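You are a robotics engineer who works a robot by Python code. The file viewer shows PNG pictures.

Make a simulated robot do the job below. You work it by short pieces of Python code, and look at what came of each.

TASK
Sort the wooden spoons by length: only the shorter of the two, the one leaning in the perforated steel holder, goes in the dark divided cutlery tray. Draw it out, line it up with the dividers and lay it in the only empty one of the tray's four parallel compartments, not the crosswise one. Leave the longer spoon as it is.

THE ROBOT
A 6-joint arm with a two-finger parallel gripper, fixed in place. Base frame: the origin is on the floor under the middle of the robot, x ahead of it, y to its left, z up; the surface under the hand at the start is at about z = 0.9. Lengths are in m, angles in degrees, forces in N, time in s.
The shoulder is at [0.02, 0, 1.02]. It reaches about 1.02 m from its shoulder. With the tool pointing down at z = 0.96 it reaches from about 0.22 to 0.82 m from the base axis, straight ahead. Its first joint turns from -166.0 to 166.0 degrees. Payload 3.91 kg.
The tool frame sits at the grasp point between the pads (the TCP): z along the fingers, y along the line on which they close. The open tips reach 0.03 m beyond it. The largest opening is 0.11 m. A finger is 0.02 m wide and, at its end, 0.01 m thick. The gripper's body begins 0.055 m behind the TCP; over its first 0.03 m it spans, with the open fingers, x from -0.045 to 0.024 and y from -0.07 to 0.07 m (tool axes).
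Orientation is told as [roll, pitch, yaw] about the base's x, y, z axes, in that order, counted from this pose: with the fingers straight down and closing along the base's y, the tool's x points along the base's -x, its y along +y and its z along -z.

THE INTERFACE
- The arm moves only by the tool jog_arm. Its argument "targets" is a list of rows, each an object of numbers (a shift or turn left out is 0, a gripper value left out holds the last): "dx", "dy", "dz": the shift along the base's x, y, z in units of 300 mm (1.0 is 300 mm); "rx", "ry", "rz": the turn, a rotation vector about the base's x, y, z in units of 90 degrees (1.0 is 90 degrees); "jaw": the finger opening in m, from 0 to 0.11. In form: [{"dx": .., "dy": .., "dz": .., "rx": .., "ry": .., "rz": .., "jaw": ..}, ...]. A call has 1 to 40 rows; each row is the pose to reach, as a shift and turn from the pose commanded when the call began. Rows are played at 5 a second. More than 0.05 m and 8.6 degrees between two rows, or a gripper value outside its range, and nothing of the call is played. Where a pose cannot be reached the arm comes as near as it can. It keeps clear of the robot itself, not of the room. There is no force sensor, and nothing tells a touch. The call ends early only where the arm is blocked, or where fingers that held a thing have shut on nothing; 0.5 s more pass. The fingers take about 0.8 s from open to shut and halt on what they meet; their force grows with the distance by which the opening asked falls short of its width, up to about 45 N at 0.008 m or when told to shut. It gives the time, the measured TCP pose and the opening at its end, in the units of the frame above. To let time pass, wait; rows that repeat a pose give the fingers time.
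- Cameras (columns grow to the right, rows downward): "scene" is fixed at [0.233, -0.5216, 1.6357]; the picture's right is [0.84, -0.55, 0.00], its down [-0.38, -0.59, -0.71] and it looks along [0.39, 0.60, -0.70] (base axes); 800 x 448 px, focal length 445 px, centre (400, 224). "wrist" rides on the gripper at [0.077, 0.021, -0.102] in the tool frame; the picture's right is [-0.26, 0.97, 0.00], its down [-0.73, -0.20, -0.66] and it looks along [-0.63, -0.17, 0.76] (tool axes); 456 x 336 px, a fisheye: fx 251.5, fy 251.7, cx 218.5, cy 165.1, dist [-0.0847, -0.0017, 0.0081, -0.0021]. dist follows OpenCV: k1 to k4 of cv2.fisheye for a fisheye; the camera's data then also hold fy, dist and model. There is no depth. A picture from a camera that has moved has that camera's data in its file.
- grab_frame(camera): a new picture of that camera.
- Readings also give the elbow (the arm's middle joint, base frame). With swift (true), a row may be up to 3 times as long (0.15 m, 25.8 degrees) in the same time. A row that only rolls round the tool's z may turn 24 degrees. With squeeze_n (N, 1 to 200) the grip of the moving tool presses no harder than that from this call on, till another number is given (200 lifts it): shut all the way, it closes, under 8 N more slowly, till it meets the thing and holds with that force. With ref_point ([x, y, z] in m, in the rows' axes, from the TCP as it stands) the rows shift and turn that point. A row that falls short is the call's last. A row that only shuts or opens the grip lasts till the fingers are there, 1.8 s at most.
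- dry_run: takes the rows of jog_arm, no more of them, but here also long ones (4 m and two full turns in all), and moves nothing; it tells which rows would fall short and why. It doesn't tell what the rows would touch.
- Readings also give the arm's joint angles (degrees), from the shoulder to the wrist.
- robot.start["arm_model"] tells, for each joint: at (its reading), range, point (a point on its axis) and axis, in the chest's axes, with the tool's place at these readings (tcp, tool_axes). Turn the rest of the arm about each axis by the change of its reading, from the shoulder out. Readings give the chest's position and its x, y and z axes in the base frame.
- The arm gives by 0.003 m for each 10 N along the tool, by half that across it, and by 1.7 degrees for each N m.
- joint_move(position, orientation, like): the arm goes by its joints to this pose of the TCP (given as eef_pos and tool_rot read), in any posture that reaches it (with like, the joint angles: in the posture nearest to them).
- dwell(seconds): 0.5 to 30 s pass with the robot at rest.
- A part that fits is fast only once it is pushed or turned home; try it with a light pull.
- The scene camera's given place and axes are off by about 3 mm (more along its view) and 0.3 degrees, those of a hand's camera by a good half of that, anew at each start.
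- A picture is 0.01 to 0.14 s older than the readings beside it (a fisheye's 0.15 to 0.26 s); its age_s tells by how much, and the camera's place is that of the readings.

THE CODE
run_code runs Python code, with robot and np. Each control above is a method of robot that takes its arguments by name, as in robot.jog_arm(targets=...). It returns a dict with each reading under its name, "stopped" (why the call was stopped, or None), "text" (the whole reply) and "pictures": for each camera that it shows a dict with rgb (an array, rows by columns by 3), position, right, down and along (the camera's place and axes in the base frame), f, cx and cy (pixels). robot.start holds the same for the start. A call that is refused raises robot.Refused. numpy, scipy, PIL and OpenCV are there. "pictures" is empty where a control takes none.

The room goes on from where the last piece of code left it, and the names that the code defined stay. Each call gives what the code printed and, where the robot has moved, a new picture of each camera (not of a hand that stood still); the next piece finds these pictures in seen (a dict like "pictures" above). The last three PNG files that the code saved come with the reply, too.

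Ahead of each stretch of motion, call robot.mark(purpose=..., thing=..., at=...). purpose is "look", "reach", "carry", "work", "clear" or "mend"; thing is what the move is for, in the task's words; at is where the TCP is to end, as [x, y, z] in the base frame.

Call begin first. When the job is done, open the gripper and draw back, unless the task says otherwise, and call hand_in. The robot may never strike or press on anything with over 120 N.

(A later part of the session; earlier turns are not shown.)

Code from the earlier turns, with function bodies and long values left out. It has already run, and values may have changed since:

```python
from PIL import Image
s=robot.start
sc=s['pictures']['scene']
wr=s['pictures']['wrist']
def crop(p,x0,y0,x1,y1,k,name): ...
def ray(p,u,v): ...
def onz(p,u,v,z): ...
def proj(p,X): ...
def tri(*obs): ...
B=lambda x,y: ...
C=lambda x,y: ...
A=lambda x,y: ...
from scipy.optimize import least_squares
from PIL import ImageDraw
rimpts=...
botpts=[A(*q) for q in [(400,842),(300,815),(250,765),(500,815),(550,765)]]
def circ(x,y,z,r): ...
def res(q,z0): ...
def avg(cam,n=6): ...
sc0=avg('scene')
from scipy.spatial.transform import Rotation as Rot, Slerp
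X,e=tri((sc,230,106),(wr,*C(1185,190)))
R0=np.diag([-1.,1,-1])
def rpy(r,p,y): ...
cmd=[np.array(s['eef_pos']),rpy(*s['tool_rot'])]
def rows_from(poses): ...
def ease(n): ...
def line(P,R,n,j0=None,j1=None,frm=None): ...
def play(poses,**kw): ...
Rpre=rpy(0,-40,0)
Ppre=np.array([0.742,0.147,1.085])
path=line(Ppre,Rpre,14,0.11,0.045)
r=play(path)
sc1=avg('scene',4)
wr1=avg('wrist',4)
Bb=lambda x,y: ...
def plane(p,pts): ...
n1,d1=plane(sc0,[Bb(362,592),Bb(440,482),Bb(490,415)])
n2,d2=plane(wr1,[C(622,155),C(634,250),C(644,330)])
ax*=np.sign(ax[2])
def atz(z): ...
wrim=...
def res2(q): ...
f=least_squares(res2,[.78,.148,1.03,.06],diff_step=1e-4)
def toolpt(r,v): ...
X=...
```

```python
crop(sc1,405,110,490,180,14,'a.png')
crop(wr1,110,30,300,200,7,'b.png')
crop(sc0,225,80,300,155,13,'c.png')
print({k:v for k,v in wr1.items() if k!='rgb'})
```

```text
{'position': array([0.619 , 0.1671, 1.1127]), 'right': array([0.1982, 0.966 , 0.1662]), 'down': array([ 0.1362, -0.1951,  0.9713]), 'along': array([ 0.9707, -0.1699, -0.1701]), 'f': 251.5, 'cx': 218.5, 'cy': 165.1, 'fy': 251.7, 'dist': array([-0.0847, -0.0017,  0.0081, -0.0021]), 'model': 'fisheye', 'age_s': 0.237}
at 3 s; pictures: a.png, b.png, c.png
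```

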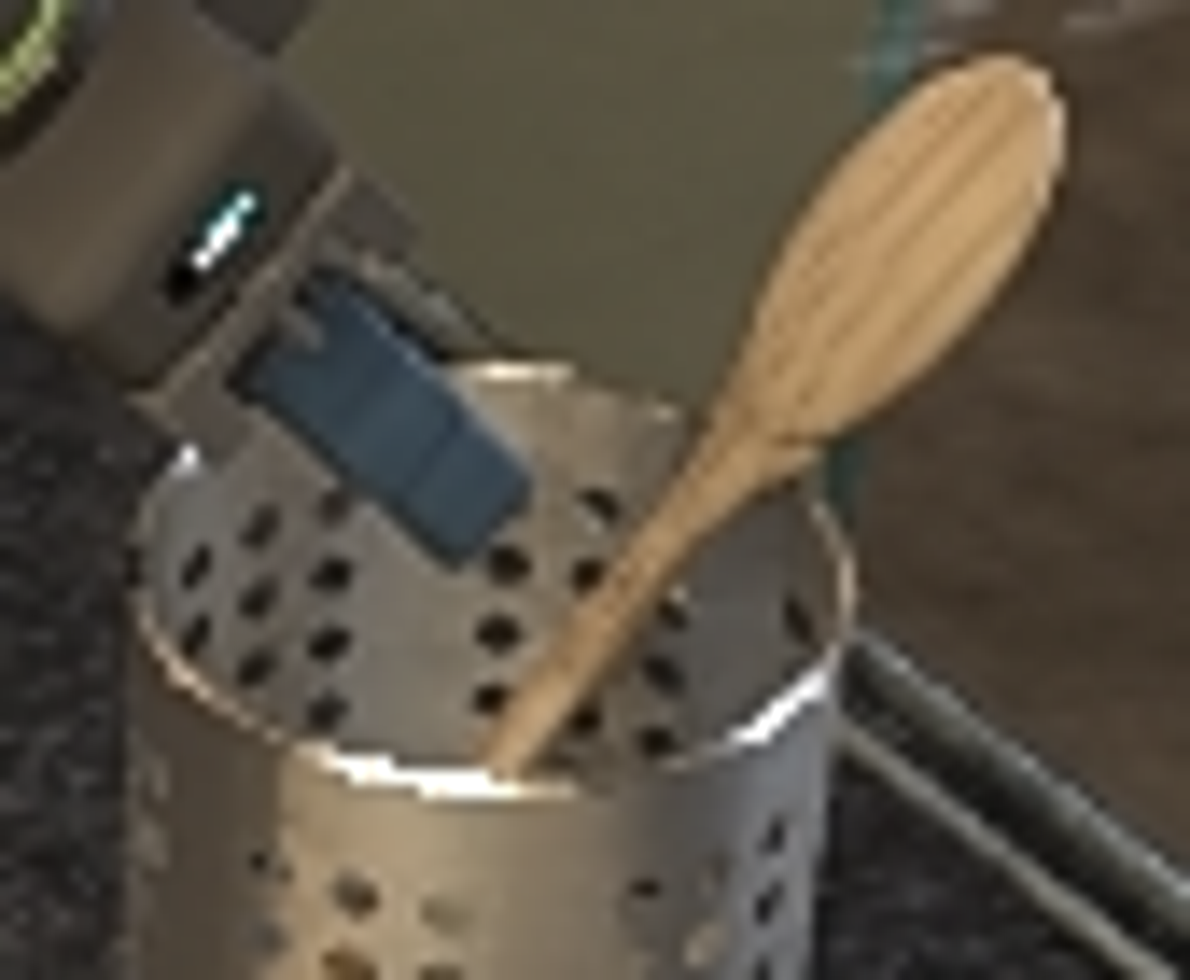

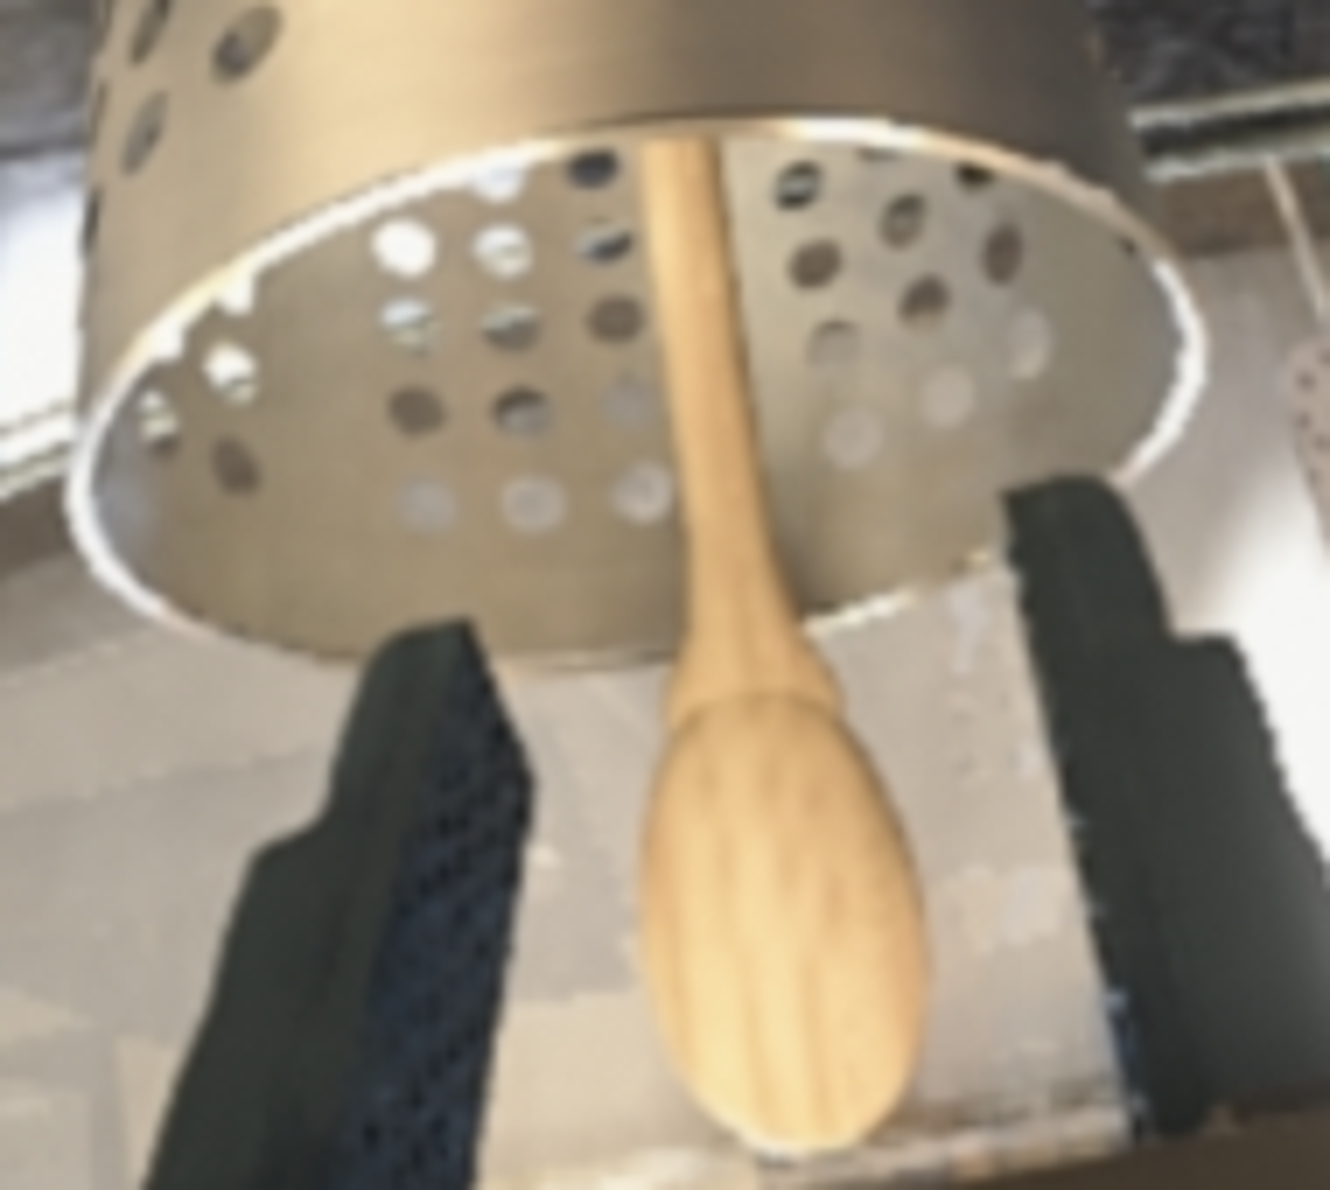

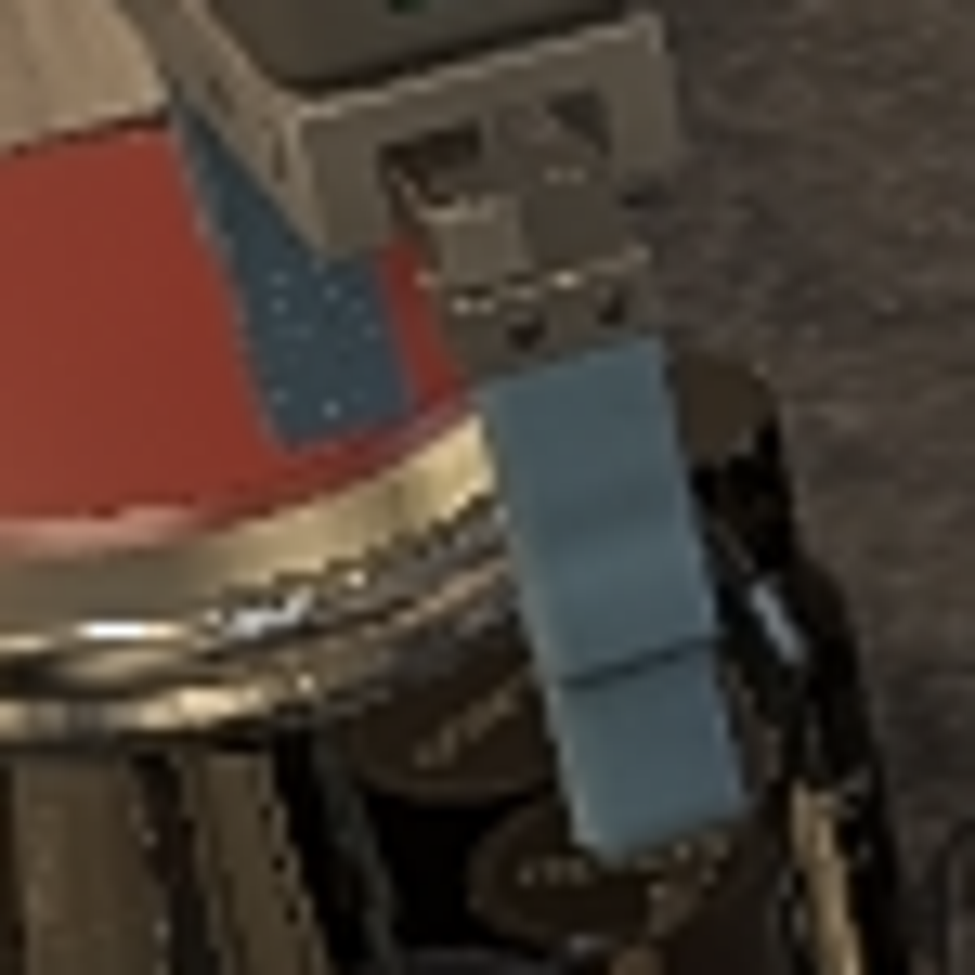

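```python
r1=r
S1=lambda x,y:(405+x/14-.5,110+y/14-.5)
W1=lambda x,y:(110+x/7-.5,30+y/7-.5)
S0=lambda x,y:(225+x/13-.5,80+y/13-.5)
def cylhit(p,uv,c=(0.776,0.140),R=0.057):
    o,d=ray(p,*uv); oo=o[:2]-c; a=d[:2]@d[:2]; b=oo@d[:2]; t=(-b+np.sqrt(max(0,b*b-a*(oo@oo-R*R))))/a; X=o+t*d
    return round(np.degrees(np.arctan2(X[1]-c[1],X[0]-c[0]))),round(X[2],4)
print([cylhit(sc0,Bb(*q)) for q in [(140,455),(185,427),(240,410),(363,403),(428,412),(475,485),(570,492)]])
print([cylhit(wr1,W1(*q)) for q in [(1025,345),(946,397),(852,437),(642,492),(532,503),(428,505),(235,465)]])
def adj(p,q):
    p=dict(p); M=np.stack([p['right'],p['down'],p['along']],1)
    p['position']=p['position']+M@q[:3]; M=M@Rot.from_rotvec(q[3:6]).as_matrix()
    p['right'],p['down'],p['along']=M.T; return p
pairs0=[(B(92,182),C(512,99)),(B(195,405),C(222,202)),(B(592,808),C(63,374)),(B(285,487),C(168,257)),(B(381,585),C(127,302)),(B(486,692),C(89,345))]
pairs1=[(Bb(363,403),W1(1025,345)),(Bb(428,412),W1(946,397)),(Bb(359,453),W1(1002,252)),(Bb(422,461),W1(924,300)),(Bb(417,563),W1(880,140)),(Bb(472,530),W1(815,264)),(Bb(468,579),W1(798,186)),(S1(1035,62),W1(812,1160)),(S1(765,432),W1(765,692))]
wrim=[W1(*q) for q in [(80,500),(110,405),(200,298),(350,205),(500,152),(660,128),(830,127),(1000,160),(1120,222),(1195,350),(1165,435),(120,585),(220,640),(580,664),(860,607)]]
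srim=[S1(*q) for q in [(135,580),(170,668),(250,728),(360,768),(460,783),(560,787),(750,735),(815,685),(848,590),(825,515),(660,410),(520,370),(190,460)]]
th=np.linspace(0,2*np.pi,361)
def cdist(a,pts):
    out=[]
    for p in pts:
        i=np.argmin(np.linalg.norm(a[:-1]-p,axis=1)); t=a[i+1]-a[i-1 if i else -2]; t/=np.linalg.norm(t); v=np.array(p)-a[i]; out.append(t[0]*v[1]-t[1]*v[0])
    return out
fs=[(s,(0.01,-0.063,0.03),S0(595,868)),(s,(-0.01,-0.063,0.03),S0(752,818)),(s,(0.01,0.055,0.03),S0(278,452)),(s,(-0.01,0.055,0.03),S0(415,415)),(r1,(0.01,-0.031,0.03),S1(460,578)),(r1,(-0.01,-0.031,0.03),S1(535,490))]
fw=[((0.01,-0.0228,0.03),W1(467,620)),((-0.01,-0.0228,0.03),W1(535,785)),((0.01,0.0228,0.03),W1(1000,492)),((0.01,-0.055,0.03),C(400,391)),((-0.01,-0.055,0.03),C(432,458)),((0.01,0.055,0.03),C(913,272)),((-0.01,0.055,0.03),C(918,350))]
def resBA(q,v=False):
    S=adj(sc0,q[:6]); Wa=adj(wr,q[6:12]); Wb=adj(wr1,q[6:12]); x,y,z,rr,z0=q[12:17]; G={}
    G['prior']=list(q[:3]/[.003,.003,.005])+list(q[3:6]/np.radians(.3))+list(q[6:9]/[.0018,.0018,.003])+list(q[9:12]/np.radians(.2))+[(z0-.9)/.004]
    o=[]
    for W,prs,sg in((Wa,pairs0,1.),(Wb,pairs1,.6)):
        for a,b in prs:
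            X,_=tri((S,*a),(W,*b)); o+=list((proj(S,X)[0]-a)/sg)+list((proj(W,X)[0]-b)/sg)
    G['pairs']=o
    G['rim']=list(np.array(cdist(proj(S,circ(x,y,z,rr)),srim)+cdist(proj(Wb,circ(x,y,z,rr)),wrim))/.5)+cdist(proj(S,circ(x,y,z0,rr)),botpts)
    G['fs']=list(np.concatenate([(proj(S,toolpt(a,b))[0]-c)/.8 for a,b,c in fs]))
    G['fw']=list(np.concatenate([(proj(Wb,toolpt(r1,b))[0]-c)/1.5 for b,c in fw]))
    if v:
        for k in G: print(k,np.round(G[k],1))
    return np.concatenate(list(G.values()))
q0=np.r_[np.zeros(12),.776,.14,1.033,.058,.9]
f=least_squares(resBA,q0,x_scale=0.003,loss='soft_l1'); Q=f.x; resBA(Q,True); print(Q)
S=adj(sc0,Q[:6]); Wa=adj(wr,Q[6:12]); Wb=adj(wr1,Q[6:12])
n1,d1=plane(S,[S1(512,760),S1(595,645),S1(680,520)])
n2,d2=plane(Wb,[W1(680,145),W1(702,320),W1(727,520)])
ax=np.cross(n1,n2); ax/=np.linalg.norm(ax); ax*=np.sign(ax[2])
print('axis',ax,np.degrees(np.arcsin(ax[2])),np.degrees(np.arctan2(ax[1],ax[0])))
for z in (.908,.98,1.0,1.01,1.02,1.035,1.1): print(atz(z))
for a,b in pairs1: print(tri((S,*a),(Wb,*b)))
```

```text
[(115, np.float64(1.017)), (98, np.float64(1.0158)), (81, np.float64(1.0147)), (50, np.float64(1.0135)), (34, np.float64(1.0137)), (20, np.float64(0.9972)), (-13, np.float64(1.0135))]
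[(42, np.float64(1.0086)), (28, np.float64(1.0097)), (14, np.float64(1.01)), (-16, np.float64(1.011)), (-31, np.float64(1.0113)), (-46, np.float64(1.012)), (-78, np.float64(1.0129))]
prior [ 0.2 -0.1  0.5 -0.7  1.   0.3  0.3  0.2 -0.3  0.3  0.2 -0.1  0.5]
pairs [-0.4  0.2  0.1  0.5  0.2 -0.1 -0.  -0.2 -0.3  0.2  0.1  0.1  0.1 -0.
 -0.  -0.1  0.  -0.  -0.  -0.1  0.1 -0.1 -0.  -0.1 -0.  -0.  -0.   0.
 -0.   0.1  0.1  0.2 -0.  -0.1 -0.1 -0.1 -0.1  0.3  0.5  0.7 -0.  -0.
 -0.1 -0.1 -0.   0.   0.   0.1 -0.  -0.  -0.1 -0.1  0.1  0.5  0.8  0.8
  0.  -0.6 -1.  -1.1]
rim [ 0.3  1.   0.5 -0.2 -0.6 -0.1  0.1  0.4  0.1  0.6 -0.7  0.8  0.  -0.8
 -2.3 -0.2  1.3  1.8  0.6  0.1 -0.5 -1.5 -0.3  1.2  0.6  0.5 -0.1 -0.2
  0.4  0.1 -0.6 -0.5 -0.7]
fs [ 0.2 -0.6 -1.  -0.5  0.4  0.8  0.2  0.5 -0.7 -0.5 -0.1 -1.5]
fw [ 0.4 -0.9  1.   0.4 -1.2 -0.3 -0.5 -0.2  0.5  0.3 -0.8 -0.3 -0.   1. ]
[ 0.0007 -0.0003  0.0025 -0.0038  0.005   0.0013  0.0006  0.0004 -0.0009
  0.0009  0.0006 -0.0004  0.779   0.136   1.0331  0.0583  0.902 ]
axis [ 0.5186 -0.1311  0.8449] 57.66148988890637 -14.18921248577715
[0.7469 0.1556 0.908 ]
[0.7911 0.1444 0.98  ]
[0.8034 0.1413 1.    ]
[0.8095 0.1398 1.01  ]
[0.8157 0.1382 1.02  ]
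[0.8249 0.1359 1.035 ]
[0.8648 0.1258 1.1   ]
(array([0.8172, 0.1792, 1.0091]), [1.1737084541107514e-05, 1.1737084540908307e-05])
(array([0.8284, 0.1679, 1.0088]), [7.311732764052155e-05, 7.311732764048551e-05])
(array([0.8176, 0.1796, 0.9942]), [0.00012498019429957105, 0.00012498019429966564])
(array([0.8282, 0.1683, 0.9937]), [0.0004819230057133772, 0.00048192300571358015])
(array([0.8294, 0.1678, 0.9633]), [8.068389521076892e-05, 8.068389521110967e-05])
(array([0.8344, 0.1543, 0.9796]), [3.3156795832233046e-05, 3.3156795831924306e-05])
(array([0.8348, 0.1543, 0.9646]), [9.120398223152488e-05, 9.120398223191821e-05])
(array([0.8755, 0.1253, 1.1012]), [0.0006799936257974838, 0.0006799936257975561])
(array([0.8353, 0.1356, 1.041 ]), [0.0008350648861749293, 0.0008350648861748325])
at 3 s; pictures: none, as the robot has not moved
```

```python
def centers(p,rows,x0,x1):
    im=p['rgb'].astype(float); out=[]
    for v in rows:
        a,b=int(x0(v)),int(x1(v)); w=im[v,a:b,0]-im[v,a:b,2]
        lo=np.percentile(w,25); w=np.clip((w-lo)/(w.max()-lo)-.25,0,.5)*2
        out.append(((w*np.arange(a,b)).sum()/w.sum(),v,w.sum()))
    return np.array(out)
cs=centers(sc0,range(146,164),lambda v:453.5-(v-146)*.72-7,lambda v:453.5-(v-146)*.72+9)
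cw=centers(wr1,range(52,106,3),lambda v:207+(v-50)*.12-14,lambda v:207+(v-50)*.12+15)
print(cs.T,cw.T)
n1,d1=plane(S,cs[:,:2]); n2,d2=plane(Wb,cw[:,:2])
ax=np.cross(n1,n2); ax/=np.linalg.norm(ax); ax*=np.sign(ax[2])
print('axis',ax,np.degrees(np.arcsin(ax[2])),np.degrees(np.arctan2(ax[1],ax[0])))
for z in (.908,.98,1.0,1.01,1.02,1.035,1.1): print(atz(z))
# head plane
wo=[W1(*q) for q in [(672,730),(648,800),(638,900),(650,1000),(685,1095),(740,1145),(812,1160),(870,1135),(915,1060),(930,970),(912,870),(880,780),(845,720)]]
so=[S1(*q) for q in [(738,365),(770,260),(830,165),(905,100),(960,65),(1005,55),(1050,78),(1068,130),(1052,200),(1000,285),(930,365),(860,420),(825,440)]]
from scipy.interpolate import splprep,splev
def onplane(p,pts,c,n):
    return np.array([o+d*((c-o)@n)/(d@n) for o,d in [ray(p,*q) for q in pts]])
tck,_=splprep(np.array(so).T,s=0.2); sod=np.array(splev(np.linspace(-.05,1.05,600),tck)).T
def hp(q):
    n=np.array([-1,q[1],q[2]]); n=n/np.linalg.norm(n); return np.array([q[0],.13,1.07]),n
def rh(q):
    a=proj(S,onplane(Wb,wo,*hp(q))); return [np.min(np.linalg.norm(sod-b,axis=1)) for b in a]
f=least_squares(rh,[.856,.2,.7],diff_step=1e-3); c,nh=hp(f.x); print(c,nh,np.round(f.fun,1))
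H=onplane(Wb,wo,c,nh); print(H)
wd=np.cross(ax,nh); print('width dir',wd/np.linalg.norm(wd),np.ptp(H@wd))
# tray
for a,b in pairs0: print(tri((S,*a),(Wa,*b)))
T=lambda x,y:(380+x/6-.5,270+y/6-.5)
for z in (.945,.95):
    print(z,[onz(S,*T(*q),z) for q in [(68,740),(695,150),(228,912),(868,270),(560,600)]])
for z in (.9,.905,.91): print(z,[onz(S,*T(*q),z) for q in [(112,782),(680,236),(805,332)]])
```

```text
[[453.8962 452.9403 451.9177 451.1274 450.4593 449.6979 448.7393 447.84
  447.1537 446.4697 445.843  445.0231 444.251  443.4807 442.7521 441.95
  441.2398 440.5953]
 [146.     147.     148.     149.     150.     151.     152.     153.
  154.     155.     156.     157.     158.     159.     160.     161.
  162.     163.    ]
 [  5.682    5.36     5.0188   5.1835   4.8614   4.7103   5.1852   4.9779
    5.3943   5.702    5.4444   5.0585   4.8431   4.8592   4.5      4.6154
    4.7895   4.7653]] [[206.2418 206.4615 206.7382 207.3419 207.8816 208.0714 208.5    208.8356
  209.2179 209.5927 209.9475 210.4525 210.9874 211.348  211.8226 212.3287
  212.6966 213.0031]
 [ 52.      55.      58.      61.      64.      67.      70.      73.
   76.      79.      82.      85.      88.      91.      94.      97.
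  100.     103.    ]
 [ 10.3774  11.3852  10.5769  10.9545  11.1695  11.      10.9286  11.1356
   10.7895  10.4     10.6842  10.6885  10.7627  11.      11.0714  11.0339
   11.1379  11.2105]]
axis [ 0.5844 -0.1305  0.8009] 53.21529819773821 -12.58726417232395
[0.7326 0.1564 0.908 ]
[0.7851 0.1447 0.98  ]
[0.7997 0.1415 1.    ]
[0.807  0.1398 1.01  ]
[0.8143 0.1382 1.02  ]
[0.8252 0.1358 1.035 ]
[0.8727 0.1252 1.1   ]
[0.8528 0.13   1.07  ] [-0.8058 -0.0808  0.5867] [0.2 0.1 0.2 0.1 0.  0.1 0.1 0.2 0.1 0.1 0.3 0.1 0.5]
[[0.8348 0.123  1.0442]
 [0.8405 0.1171 1.0513]
 [0.8492 0.1114 1.0625]
 [0.8586 0.1086 1.075 ]
 [0.8683 0.1092 1.0883]
 [0.8737 0.1149 1.0966]
 [0.8756 0.1249 1.1006]
 [0.8732 0.1344 1.0986]
 [0.8658 0.1435 1.0898]
 [0.8573 0.1486 1.0788]
 [0.8482 0.1494 1.0664]
 [0.8403 0.1482 1.0554]
 [0.8352 0.1456 1.0479]]
width dir [-0.0118 -0.9882 -0.1524] 0.0401103065113369
(array([0.3806, 0.1125, 0.9077]), [0.00094341209613594, 0.0009434120961360554])
(array([ 0.3597, -0.0678,  0.9464]), [0.00041048072390207426, 0.00041048072390192784])
(array([ 0.4074, -0.3098,  0.9402]), [0.0004630666735596188, 0.00046306667355960706])
(array([ 0.3734, -0.1274,  0.9477]), [0.00013723268322488505, 0.00013723268322483661])
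(array([ 0.3859, -0.1879,  0.944 ]), [0.00011445665709546379, 0.00011445665709553086])
(array([ 0.3977, -0.251 ,  0.9451]), [0.0002563915360930622, 0.00025639153609294946])
0.945 [array([ 0.3969, -0.2513,  0.945 ]), array([ 0.6658, -0.1988,  0.945 ]), array([ 0.4066, -0.3113,  0.945 ]), array([ 0.6795, -0.2613,  0.945 ]), array([ 0.5316, -0.2925,  0.945 ])]
0.95 [array([ 0.3957, -0.2533,  0.95  ]), array([ 0.6627, -0.2011,  0.95  ]), array([ 0.4054, -0.3128,  0.95  ]), array([ 0.6763, -0.2632,  0.95  ]), array([ 0.5294, -0.2941,  0.95  ])]
0.9 [array([ 0.4113, -0.2506,  0.9   ]), array([ 0.6664, -0.201 ,  0.9   ]), array([ 0.6751, -0.2503,  0.9   ])]
0.905 [array([ 0.4101, -0.2525,  0.905 ]), array([ 0.6635, -0.2032,  0.905 ]), array([ 0.6721, -0.2521,  0.905 ])]
0.91 [array([ 0.4089, -0.2543,  0.91  ]), array([ 0.6606, -0.2054,  0.91  ]), array([ 0.6691, -0.254 ,  0.91  ])]
at 3 s; pictures: none, as the robot has not moved
```

```python
yt=-wd/np.linalg.norm(wd); yt-=ax*(yt@ax); yt/=np.linalg.norm(yt)
nin=np.cross(yt,ax); nin*=np.sign(nin[0])
def Rtool(y,z): return Rot.from_matrix(np.stack([np.cross(y,z),y,z],1)@R0)
def box(x,y,z,st=.004):
    g=[np.linspace(a,b,max(2,int(abs(b-a)/st)+1)) for a,b in (x,y,z)]; return np.stack(np.meshgrid(*g),-1).reshape(-1,3)
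def hand(j):
    F=[]
    for sg in (-1,1): F+=[box((-.01,.01),(sg*j/2,sg*(j/2+.01)),(.01,.03)),box((-.012,.012),(sg*j/2,sg*(j/2+.018)),(-.055,.012))]
    return dict(fing=np.vstack(F),body=box((-.045,.024),(-.07,.07),(-.085,-.055)),rail=box((-.024,.024),(-.065,.065),(-.055,-.04)),cam=box((.06,.1),(0,.04),(-.13,-.085)))
hc=Q[12:16]
def dhold(X):
    rr=np.hypot(X[:,0]-hc[0],X[:,1]-hc[1])-hc[3]; return np.hypot(rr,np.maximum(0,X[:,2]-hc[2])).min()
def world(P,R,X): return P+R.apply(X@R0)
for al in (12,16,20,24):
  for gz in (1.006,1.012):
    a=np.radians(al); zt=np.cos(a)*nin-np.sin(a)*ax; Rg=Rtool(yt,zt); Pg=atz(gz)-0.022*zt
    print(al,gz,Pg,Rg.as_euler('xyz',degrees=True).round(1),{k:round(dhold(world(Pg,Rg,v)),4) for k,v in hand(.03).items()})
# where do the body's edges really lie
for v in [(0.024,-.06,-.055),(0.024,-.06,-.04),(0.024,.06,-.055),(0.024,.06,-.04),(0.024,0,-.055),(0.024,0,-.04),(0.02,0,-.04)]:
    print(v,(proj(Wb,toolpt(r1,v))[0]+.5)*3,(proj(S,toolpt(s,v))[0]+.5-[225,80])*13)
X,e=tri((S,*S0(318,258)),(Wa,*C(215,668))); print(R0@rpy(*s['tool_rot']).inv().apply(X-s['eef_pos']),e)
X,e=tri((S,*S0(300,120)),(Wa,*C(178,780))); print(R0@rpy(*s['tool_rot']).inv().apply(X-s['eef_pos']),e)
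X,e=tri((S,*S0(558,683)),(Wa,*C(301,492))); print(R0@rpy(*s['tool_rot']).inv().apply(X-s['eef_pos']),e)
X,e=tri((S,*S0(482,388)),(Wa,*C(237,640))); print(R0@rpy(*s['tool_rot']).inv().apply(X-s['eef_pos']),e)
```

```text
12 1.006 [0.7893 0.1382 1.0221] [ 11.7 -41.5  -8.5] {'fing': np.float64(0.0104), 'body': np.float64(0.0077), 'rail': np.float64(0.0001), 'cam': np.float64(0.035)}
12 1.012 [0.7937 0.1372 1.0281] [ 11.7 -41.5  -8.5] {'fing': np.float64(0.0074), 'body': np.float64(0.0131), 'rail': np.float64(0.0014), 'cam': np.float64(0.0336)}
16 1.006 [0.7905 0.138  1.0231] [ 11.1 -37.6  -7.5] {'fing': np.float64(0.0103), 'body': np.float64(0.0119), 'rail': np.float64(0.0), 'cam': np.float64(0.0358)}
16 1.012 [0.7948 0.137  1.0291] [ 11.1 -37.6  -7.5] {'fing': np.float64(0.0073), 'body': np.float64(0.0174), 'rail': np.float64(0.0049), 'cam': np.float64(0.0362)}
20 1.006 [0.7917 0.1378 1.024 ] [ 10.6 -33.7  -6.6] {'fing': np.float64(0.0103), 'body': np.float64(0.016), 'rail': np.float64(0.0031), 'cam': np.float64(0.038)}
20 1.012 [0.7961 0.1369 1.03  ] [ 10.6 -33.7  -6.6] {'fing': np.float64(0.0073), 'body': np.float64(0.0215), 'rail': np.float64(0.0084), 'cam': np.float64(0.0399)}
24 1.006 [0.793  0.1377 1.0248] [ 10.1 -29.7  -5.7] {'fing': np.float64(0.0103), 'body': np.float64(0.0198), 'rail': np.float64(0.0063), 'cam': np.float64(0.0413)}
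24 1.012 [0.7974 0.1367 1.0308] [ 10.1 -29.7  -5.7] {'fing': np.float64(0.0073), 'body': np.float64(0.0255), 'rail': np.float64(0.012), 'cam': np.float64(0.0443)}
(0.024, -0.06, -0.055) [180.7225 666.6195] [331.186  293.4065]
(0.024, -0.06, -0.04) [215.486  587.7075] [360.4406 405.1305]
(0.024, 0.06, -0.055) [1155.0036  496.3853] [  9.32   -94.8498]
(0.024, 0.06, -0.04) [1098.3057  410.8824] [40.2921 11.9242]
(0.024, 0, -0.055) [582.0695 616.4929] [162.3922  89.7962]
(0.024, 0, -0.04) [591.9179 512.7639] [192.6597 199.062 ]
(0.02, 0, -0.04) [602.9126 537.8699] [223.2366 190.4561]
[ 0.0231 -0.0521 -0.0552] [0.0005432483842471274, 0.0005432483842470227]
[ 0.0215 -0.0531 -0.0726] [0.0010808322144227776, 0.0010808322144227045]
[ 0.0107 -0.068  -0.0003] [7.50370808770803e-05, 7.503708087693913e-05]
[ 0.0113 -0.0651 -0.0398] [0.0010210155468189871, 0.0010210155468189435]
at 3 s; pictures: none, as the robot has not moved
```

```python
a=np.radians(16); zt=np.cos(a)*nin-np.sin(a)*ax; Rg=Rtool(yt,zt); G=atz(1.010); Pg=G-0.0218*zt
path=line(Pg,Rg,7,0.045,0.028)
print([{k:round(float(dhold(world(P,R,v))),4) for k,v in hand(j+.004).items() if k!='rail'} for P,R,j in path])
t=robot.dry_run(targets=rows_from(path))['text']; print(t)
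if 'every row is in reach' in t:
    robot.mark(purpose='reach',thing='shorter wooden spoon',at=Pg.tolist())
    r2=play(path)
    sc2=adj(avg('scene',3),Q[:6]); wr2=adj(avg('wrist',3),Q[6:12])
    def over(p,sets,box_,k,name):
        x0,y0,x1,y1=box_; im=Image.fromarray(p['rgb'][y0:y1,x0:x1]).resize(((x1-x0)*k,(y1-y0)*k),Image.BICUBIC); d=ImageDraw.Draw(im)
        for X,col in sets:
            for u,v in (proj(p,X)+.5-[x0,y0])*k: d.ellipse([u-2,v-2,u+2,v+2],fill=col)
        im.save(name)
    Hd=np.array([atz(z) for z in np.arange(.906,1.04,.008)])
    over(wr2,[(Hd,'red'),(H,'red'),(G,'lime'),(circ(*hc)[::8],'cyan')],(0,0,456,336),3,'a.png')
    over(sc2,[(G,'lime')],(380,90,500,220),8,'b.png')
```

```text
[{'fing': 0.0212, 'body': 0.081, 'cam': 0.1077}, {'fing': 0.0176, 'body': 0.0707, 'cam': 0.0968}, {'fing': 0.0164, 'body': 0.0568, 'cam': 0.0818}, {'fing': 0.0142, 'body': 0.0421, 'cam': 0.0656}, {'fing': 0.0132, 'body': 0.0288, 'cam': 0.0507}, {'fing': 0.0094, 'body': 0.0191, 'cam': 0.0399}, {'fing': 0.0076, 'body': 0.0154, 'cam': 0.0357}]
every row is in reach
time_s: 5.0
eef_pos: [0.7929, 0.1387, 1.0249]
tool_rot: [11.1, -37.6, -7.4]
finger_gap: 0.0281
joint angles: [-10.1, 46.4, 0.0, 60.8, 0.2, 33.9, 13.6]
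elbow: [0.2987, 0.0491, 1.3322]
joints allow a turn about the tool's z of: [160.0, -180.0]
chest position: [-0.0005, 0.0009, 1.0217]
chest axes: [[1.0, 0.0, -0.0001], [0.0, 1.0, 0.0], [0.0001, 0.0, 1.0]] None
at 5 s; pictures: scene, wrist, a.png, b.png
```

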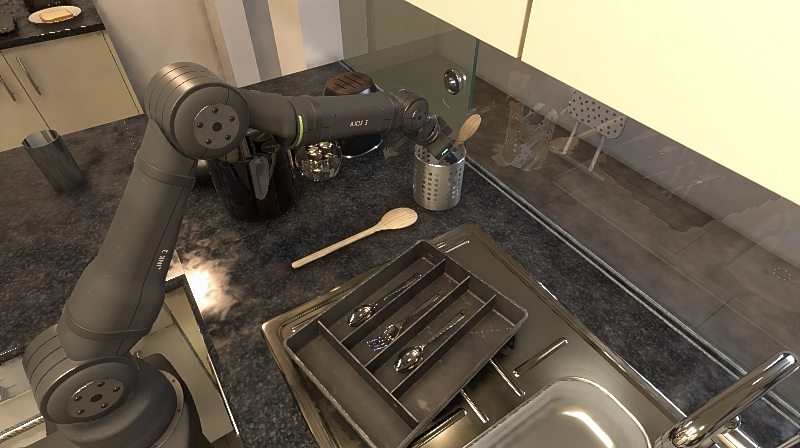

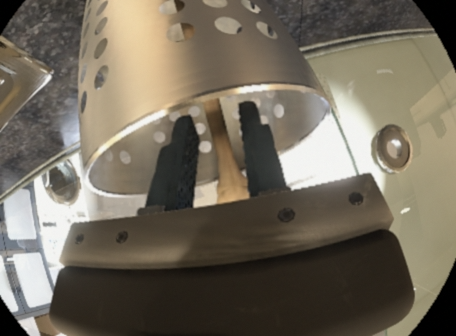

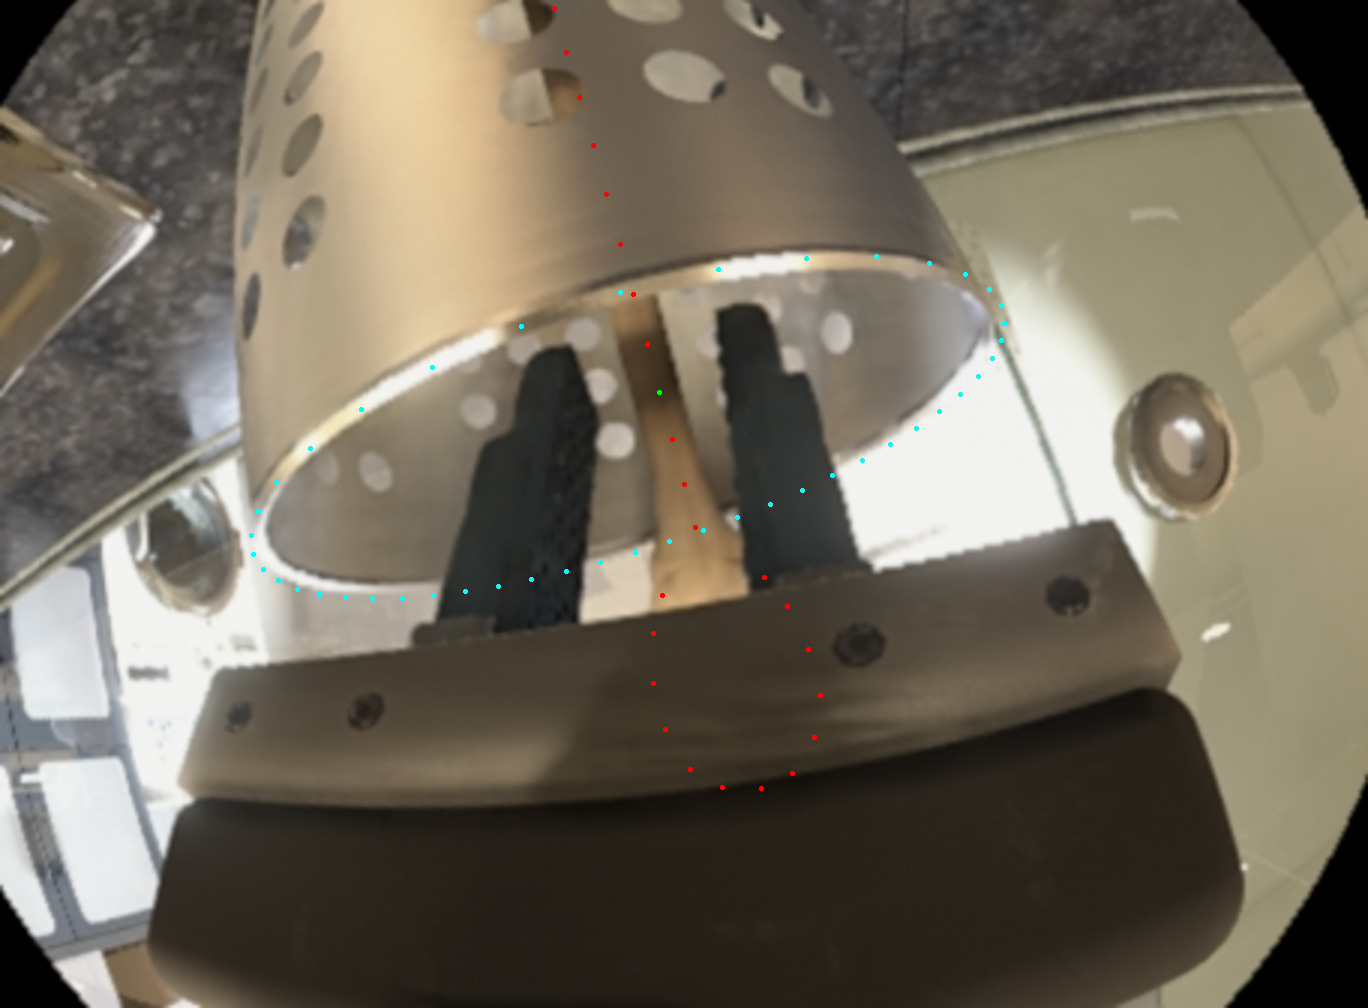

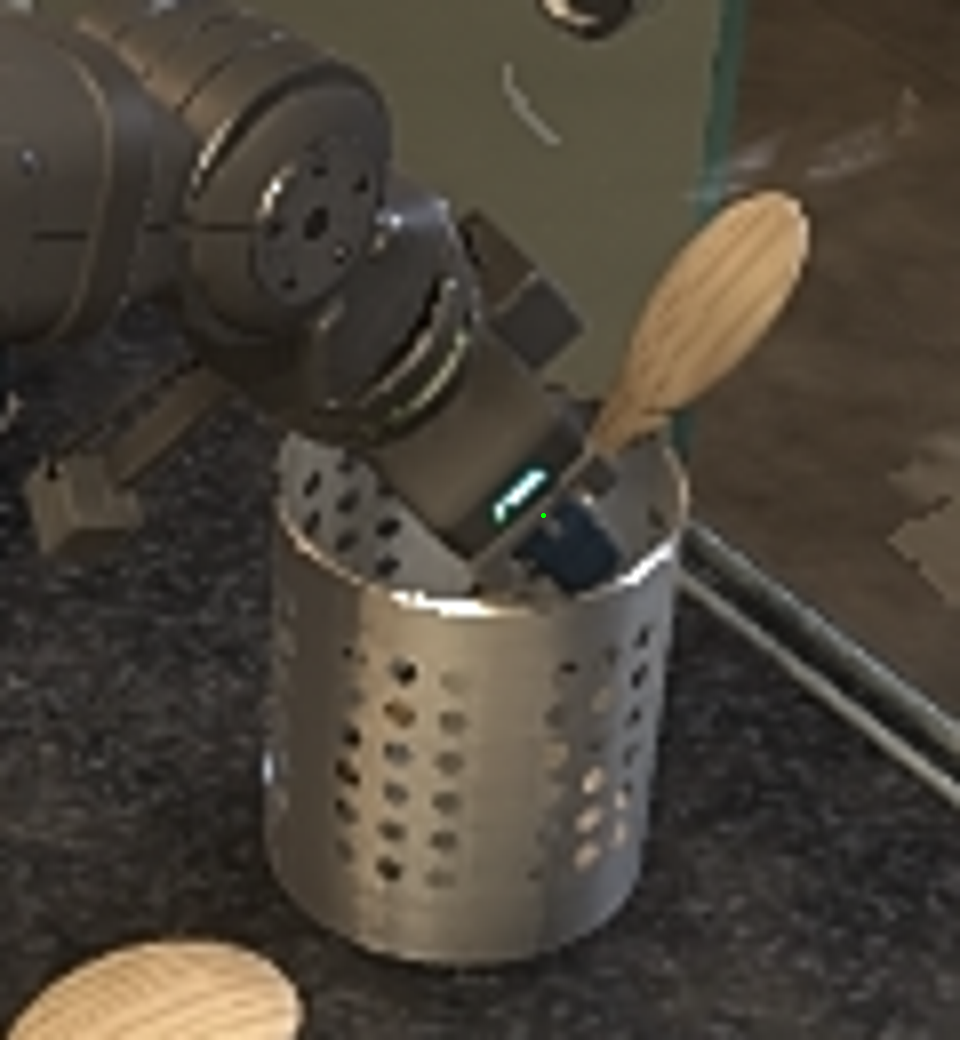

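```python
robot.mark(purpose='reach',thing='shorter wooden spoon',at=Pg.tolist())
r3=play([(Pg,Rg,0.0)],squeeze_n=25)
wr3=adj(avg('wrist',3),Q[6:12]); sc3=adj(avg('scene',3),Q[:6])
crop(wr3,100,0,350,230,4,'a.png'); crop(sc3,380,90,500,220,8,'b.png')
def local(P,R,X): return R.inv().apply(X-P)@R0
SpL=local(Pg,Rg,np.vstack([Hd,H])); endL=SpL[0]; GL=local(Pg,Rg,G)
hz=np.cross(ax,[0,0,1.]); hz/=np.linalg.norm(hz)
def cab(P,R):
    W=world(P,R,np.array([0,0,-.205])); return W,(1.6357-(W[0]-.233)*.578-W[2])*.866
Rup=Rot.from_rotvec(hz*np.radians(14))*Rg
Gup=G+np.array([-.012,.002,.16]); Pup=Gup-Rup.apply(R0@GL)
up=line(Pup,Rup,10)
for P,R,j in up:
    X=world(P,R,SpL); print(P,'end',X[0],round(dhold(X),4),'maxx',X[:,0].max().round(3),{k:round(float(dhold(world(P,R,v))),3) for k,v in hand(.01).items() if k!='rail'},cab(P,R))
```

```text
time_s: 6.4
eef_pos: [0.7928, 0.1388, 1.0254]
tool_rot: [11.2, -37.6, -7.5]
finger_gap: 0.0097
joint angles: [-10.1, 46.3, 0.0, 60.8, 0.2, 33.9, 13.6]
elbow: [0.2987, 0.0491, 1.3322]
joints allow a turn about the tool's z of: [160.0, -180.0]
chest position: [-0.0006, 0.0009, 1.0217]
chest axes: [[1.0, 0.0, 0.0], [0.0, 1.0, 0.0], [0.0, 0.0, 1.0]] None
[0.7931 0.1375 1.0313] end [0.7315 0.1567 0.9099] 0.0065 maxx 0.875 {'fing': 0.013, 'body': 0.019, 'cam': 0.039} (array([0.6651, 0.1146, 1.1899]), np.float64(0.16977679851361785))
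[0.7919 0.1377 1.0432] end [0.7325 0.1564 0.9207] 0.0075 maxx 0.872 {'fing': 0.014, 'body': 0.031, 'cam': 0.047} (array([0.6611, 0.1155, 1.1995]), np.float64(0.16345493154858276))
[0.7901 0.138  1.0607] end [0.734  0.156  0.9365] 0.0091 maxx 0.868 {'fing': 0.021, 'body': 0.047, 'cam': 0.06} (array([0.6552, 0.1167, 1.2136]), np.float64(0.15418552996534007))
[0.788  0.1384 1.082 ] end [0.736  0.1554 0.9559] 0.0111 maxx 0.864 {'fing': 0.036, 'body': 0.067, 'cam': 0.075} (array([0.6482, 0.1182, 1.2306]), np.float64(0.1430002800764709))
[0.7857 0.1388 1.1052] end [0.7381 0.1549 0.9772] 0.0133 maxx 0.858 {'fing': 0.054, 'body': 0.088, 'cam': 0.09} (array([0.6407, 0.1198, 1.2489]), np.float64(0.13090836805982178))
[0.7834 0.1392 1.1283] end [0.7404 0.1543 0.9986] 0.0156 maxx 0.853 {'fing': 0.075, 'body': 0.11, 'cam': 0.105} (array([0.6334, 0.1213, 1.267 ]), np.float64(0.1188914651585338))
[0.7812 0.1396 1.1496] end [0.7425 0.1537 1.0185] 0.0177 maxx 0.848 {'fing': 0.096, 'body': 0.13, 'cam': 0.119} (array([0.6269, 0.1227, 1.2834]), np.float64(0.10790732772504177))
[0.7795 0.1399 1.1671] end [0.7442 0.1532 1.0349] 0.0196 maxx 0.844 {'fing': 0.113, 'body': 0.146, 'cam': 0.132} (array([0.6216, 0.1238, 1.2969]), np.float64(0.09889845247978475))
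[0.7783 0.1401 1.179 ] end [0.7455 0.1529 1.0461] 0.0245 maxx 0.841 {'fing': 0.125, 'body': 0.157, 'cam': 0.14} (array([0.6181, 0.1245, 1.306 ]), np.float64(0.09280208768040672))
[0.7779 0.1402 1.1834] end [0.7459 0.1528 1.0503] 0.0273 maxx 0.84 {'fing': 0.129, 'body': 0.161, 'cam': 0.143} (array([0.6168, 0.1248, 1.3093]), np.float64(0.09055918602004523))
at 6 s; pictures: scene, wrist, a.png, b.png
```

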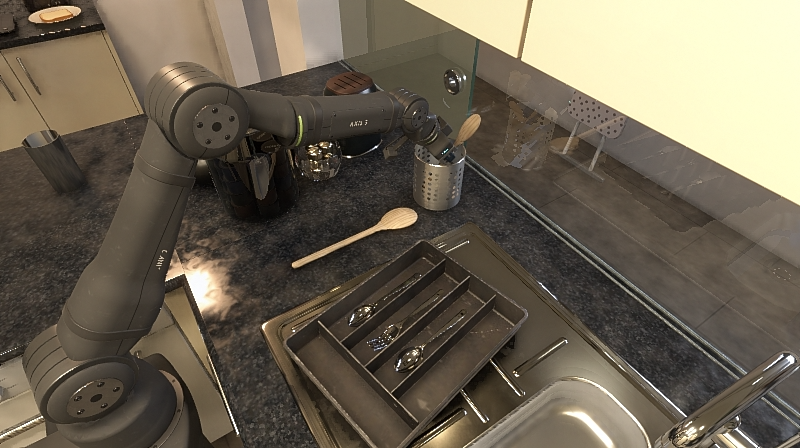

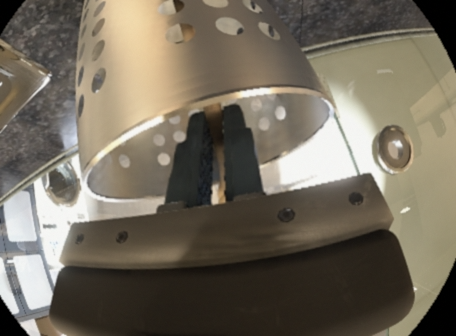

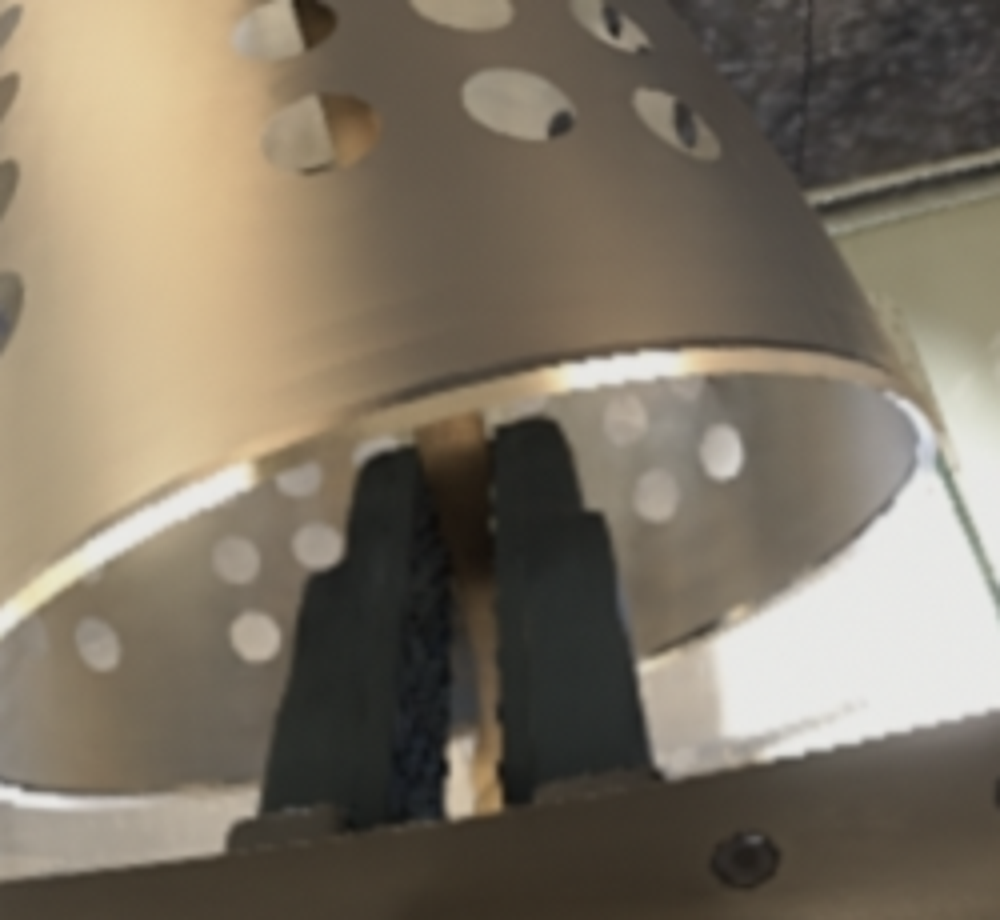

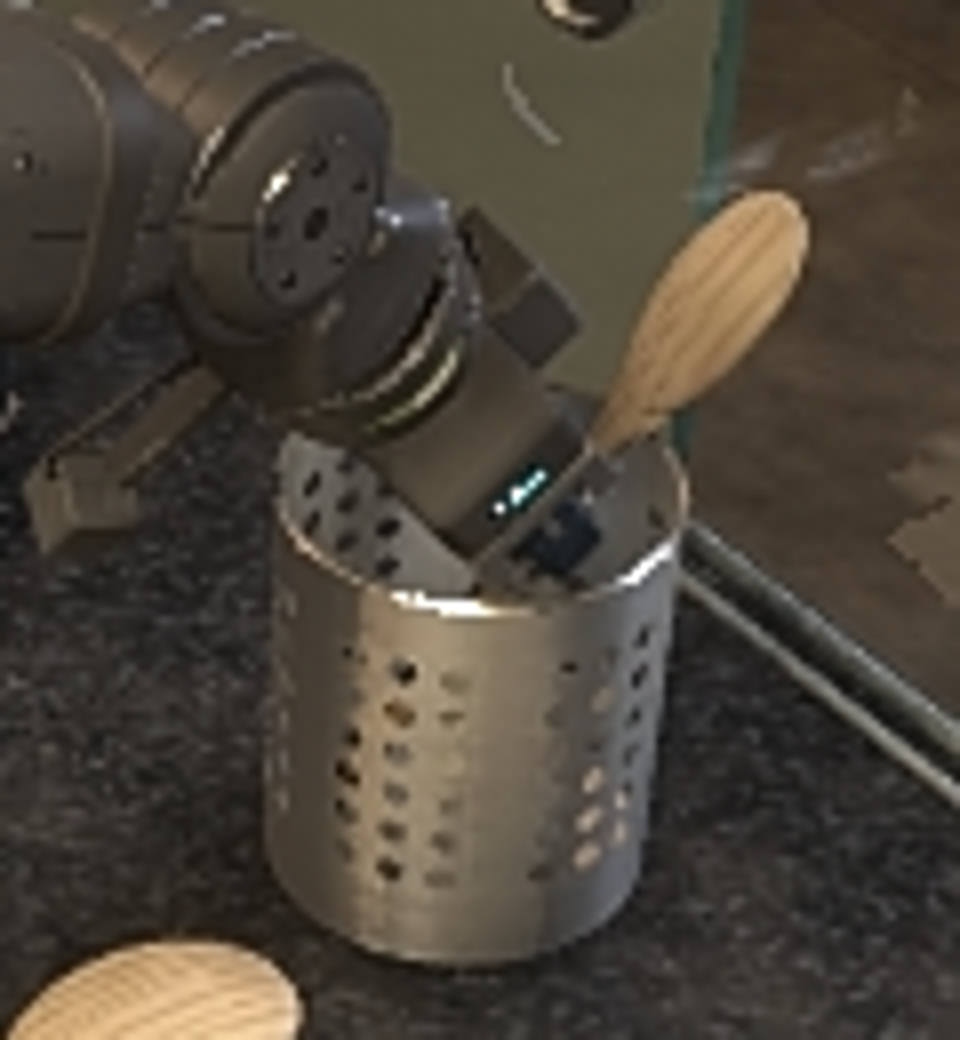

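```python
Gup=G+np.array([-.010,.002,.165]); Pup=Gup-Rup.apply(R0@GL)
up=line(Pup,Rup,10)
t=robot.dry_run(targets=rows_from(up))['text']; print(t)
if 'every row is in reach' in t:
    robot.mark(purpose='carry',thing='shorter wooden spoon',at=Pup.tolist())
    r4=play(up)
    wr4=adj(avg('wrist',3),Q[6:12]); sc4=adj(avg('scene',4),Q[:6])
    X=world(np.array(r4['eef_pos']),rpy(*r4['tool_rot']),SpL)
    over(wr4,[(X,'red')],(0,0,456,336),3,'a.png')
    over(sc4,[(X,'red')],(380,20,520,220),6,'b.png')
```

```text
every row is in reach
time_s: 8.7
eef_pos: [0.7804, 0.1386, 1.1885]
tool_rot: [9.0, -51.3, -6.0]
finger_gap: 0.0097
joint angles: [-11.7, 35.1, 0.0, 60.1, -8.8, 33.5, 18.4]
elbow: [0.2322, 0.0436, 1.3831]
joints allow a turn about the tool's z of: [150.0, -190.0]
chest position: [-0.0006, 0.0009, 1.0217]
chest axes: [[1.0, 0.0, 0.0], [0.0, 1.0, 0.0], [0.0, 0.0, 1.0]] None
at 9 s; pictures: scene, wrist, a.png, b.png
```

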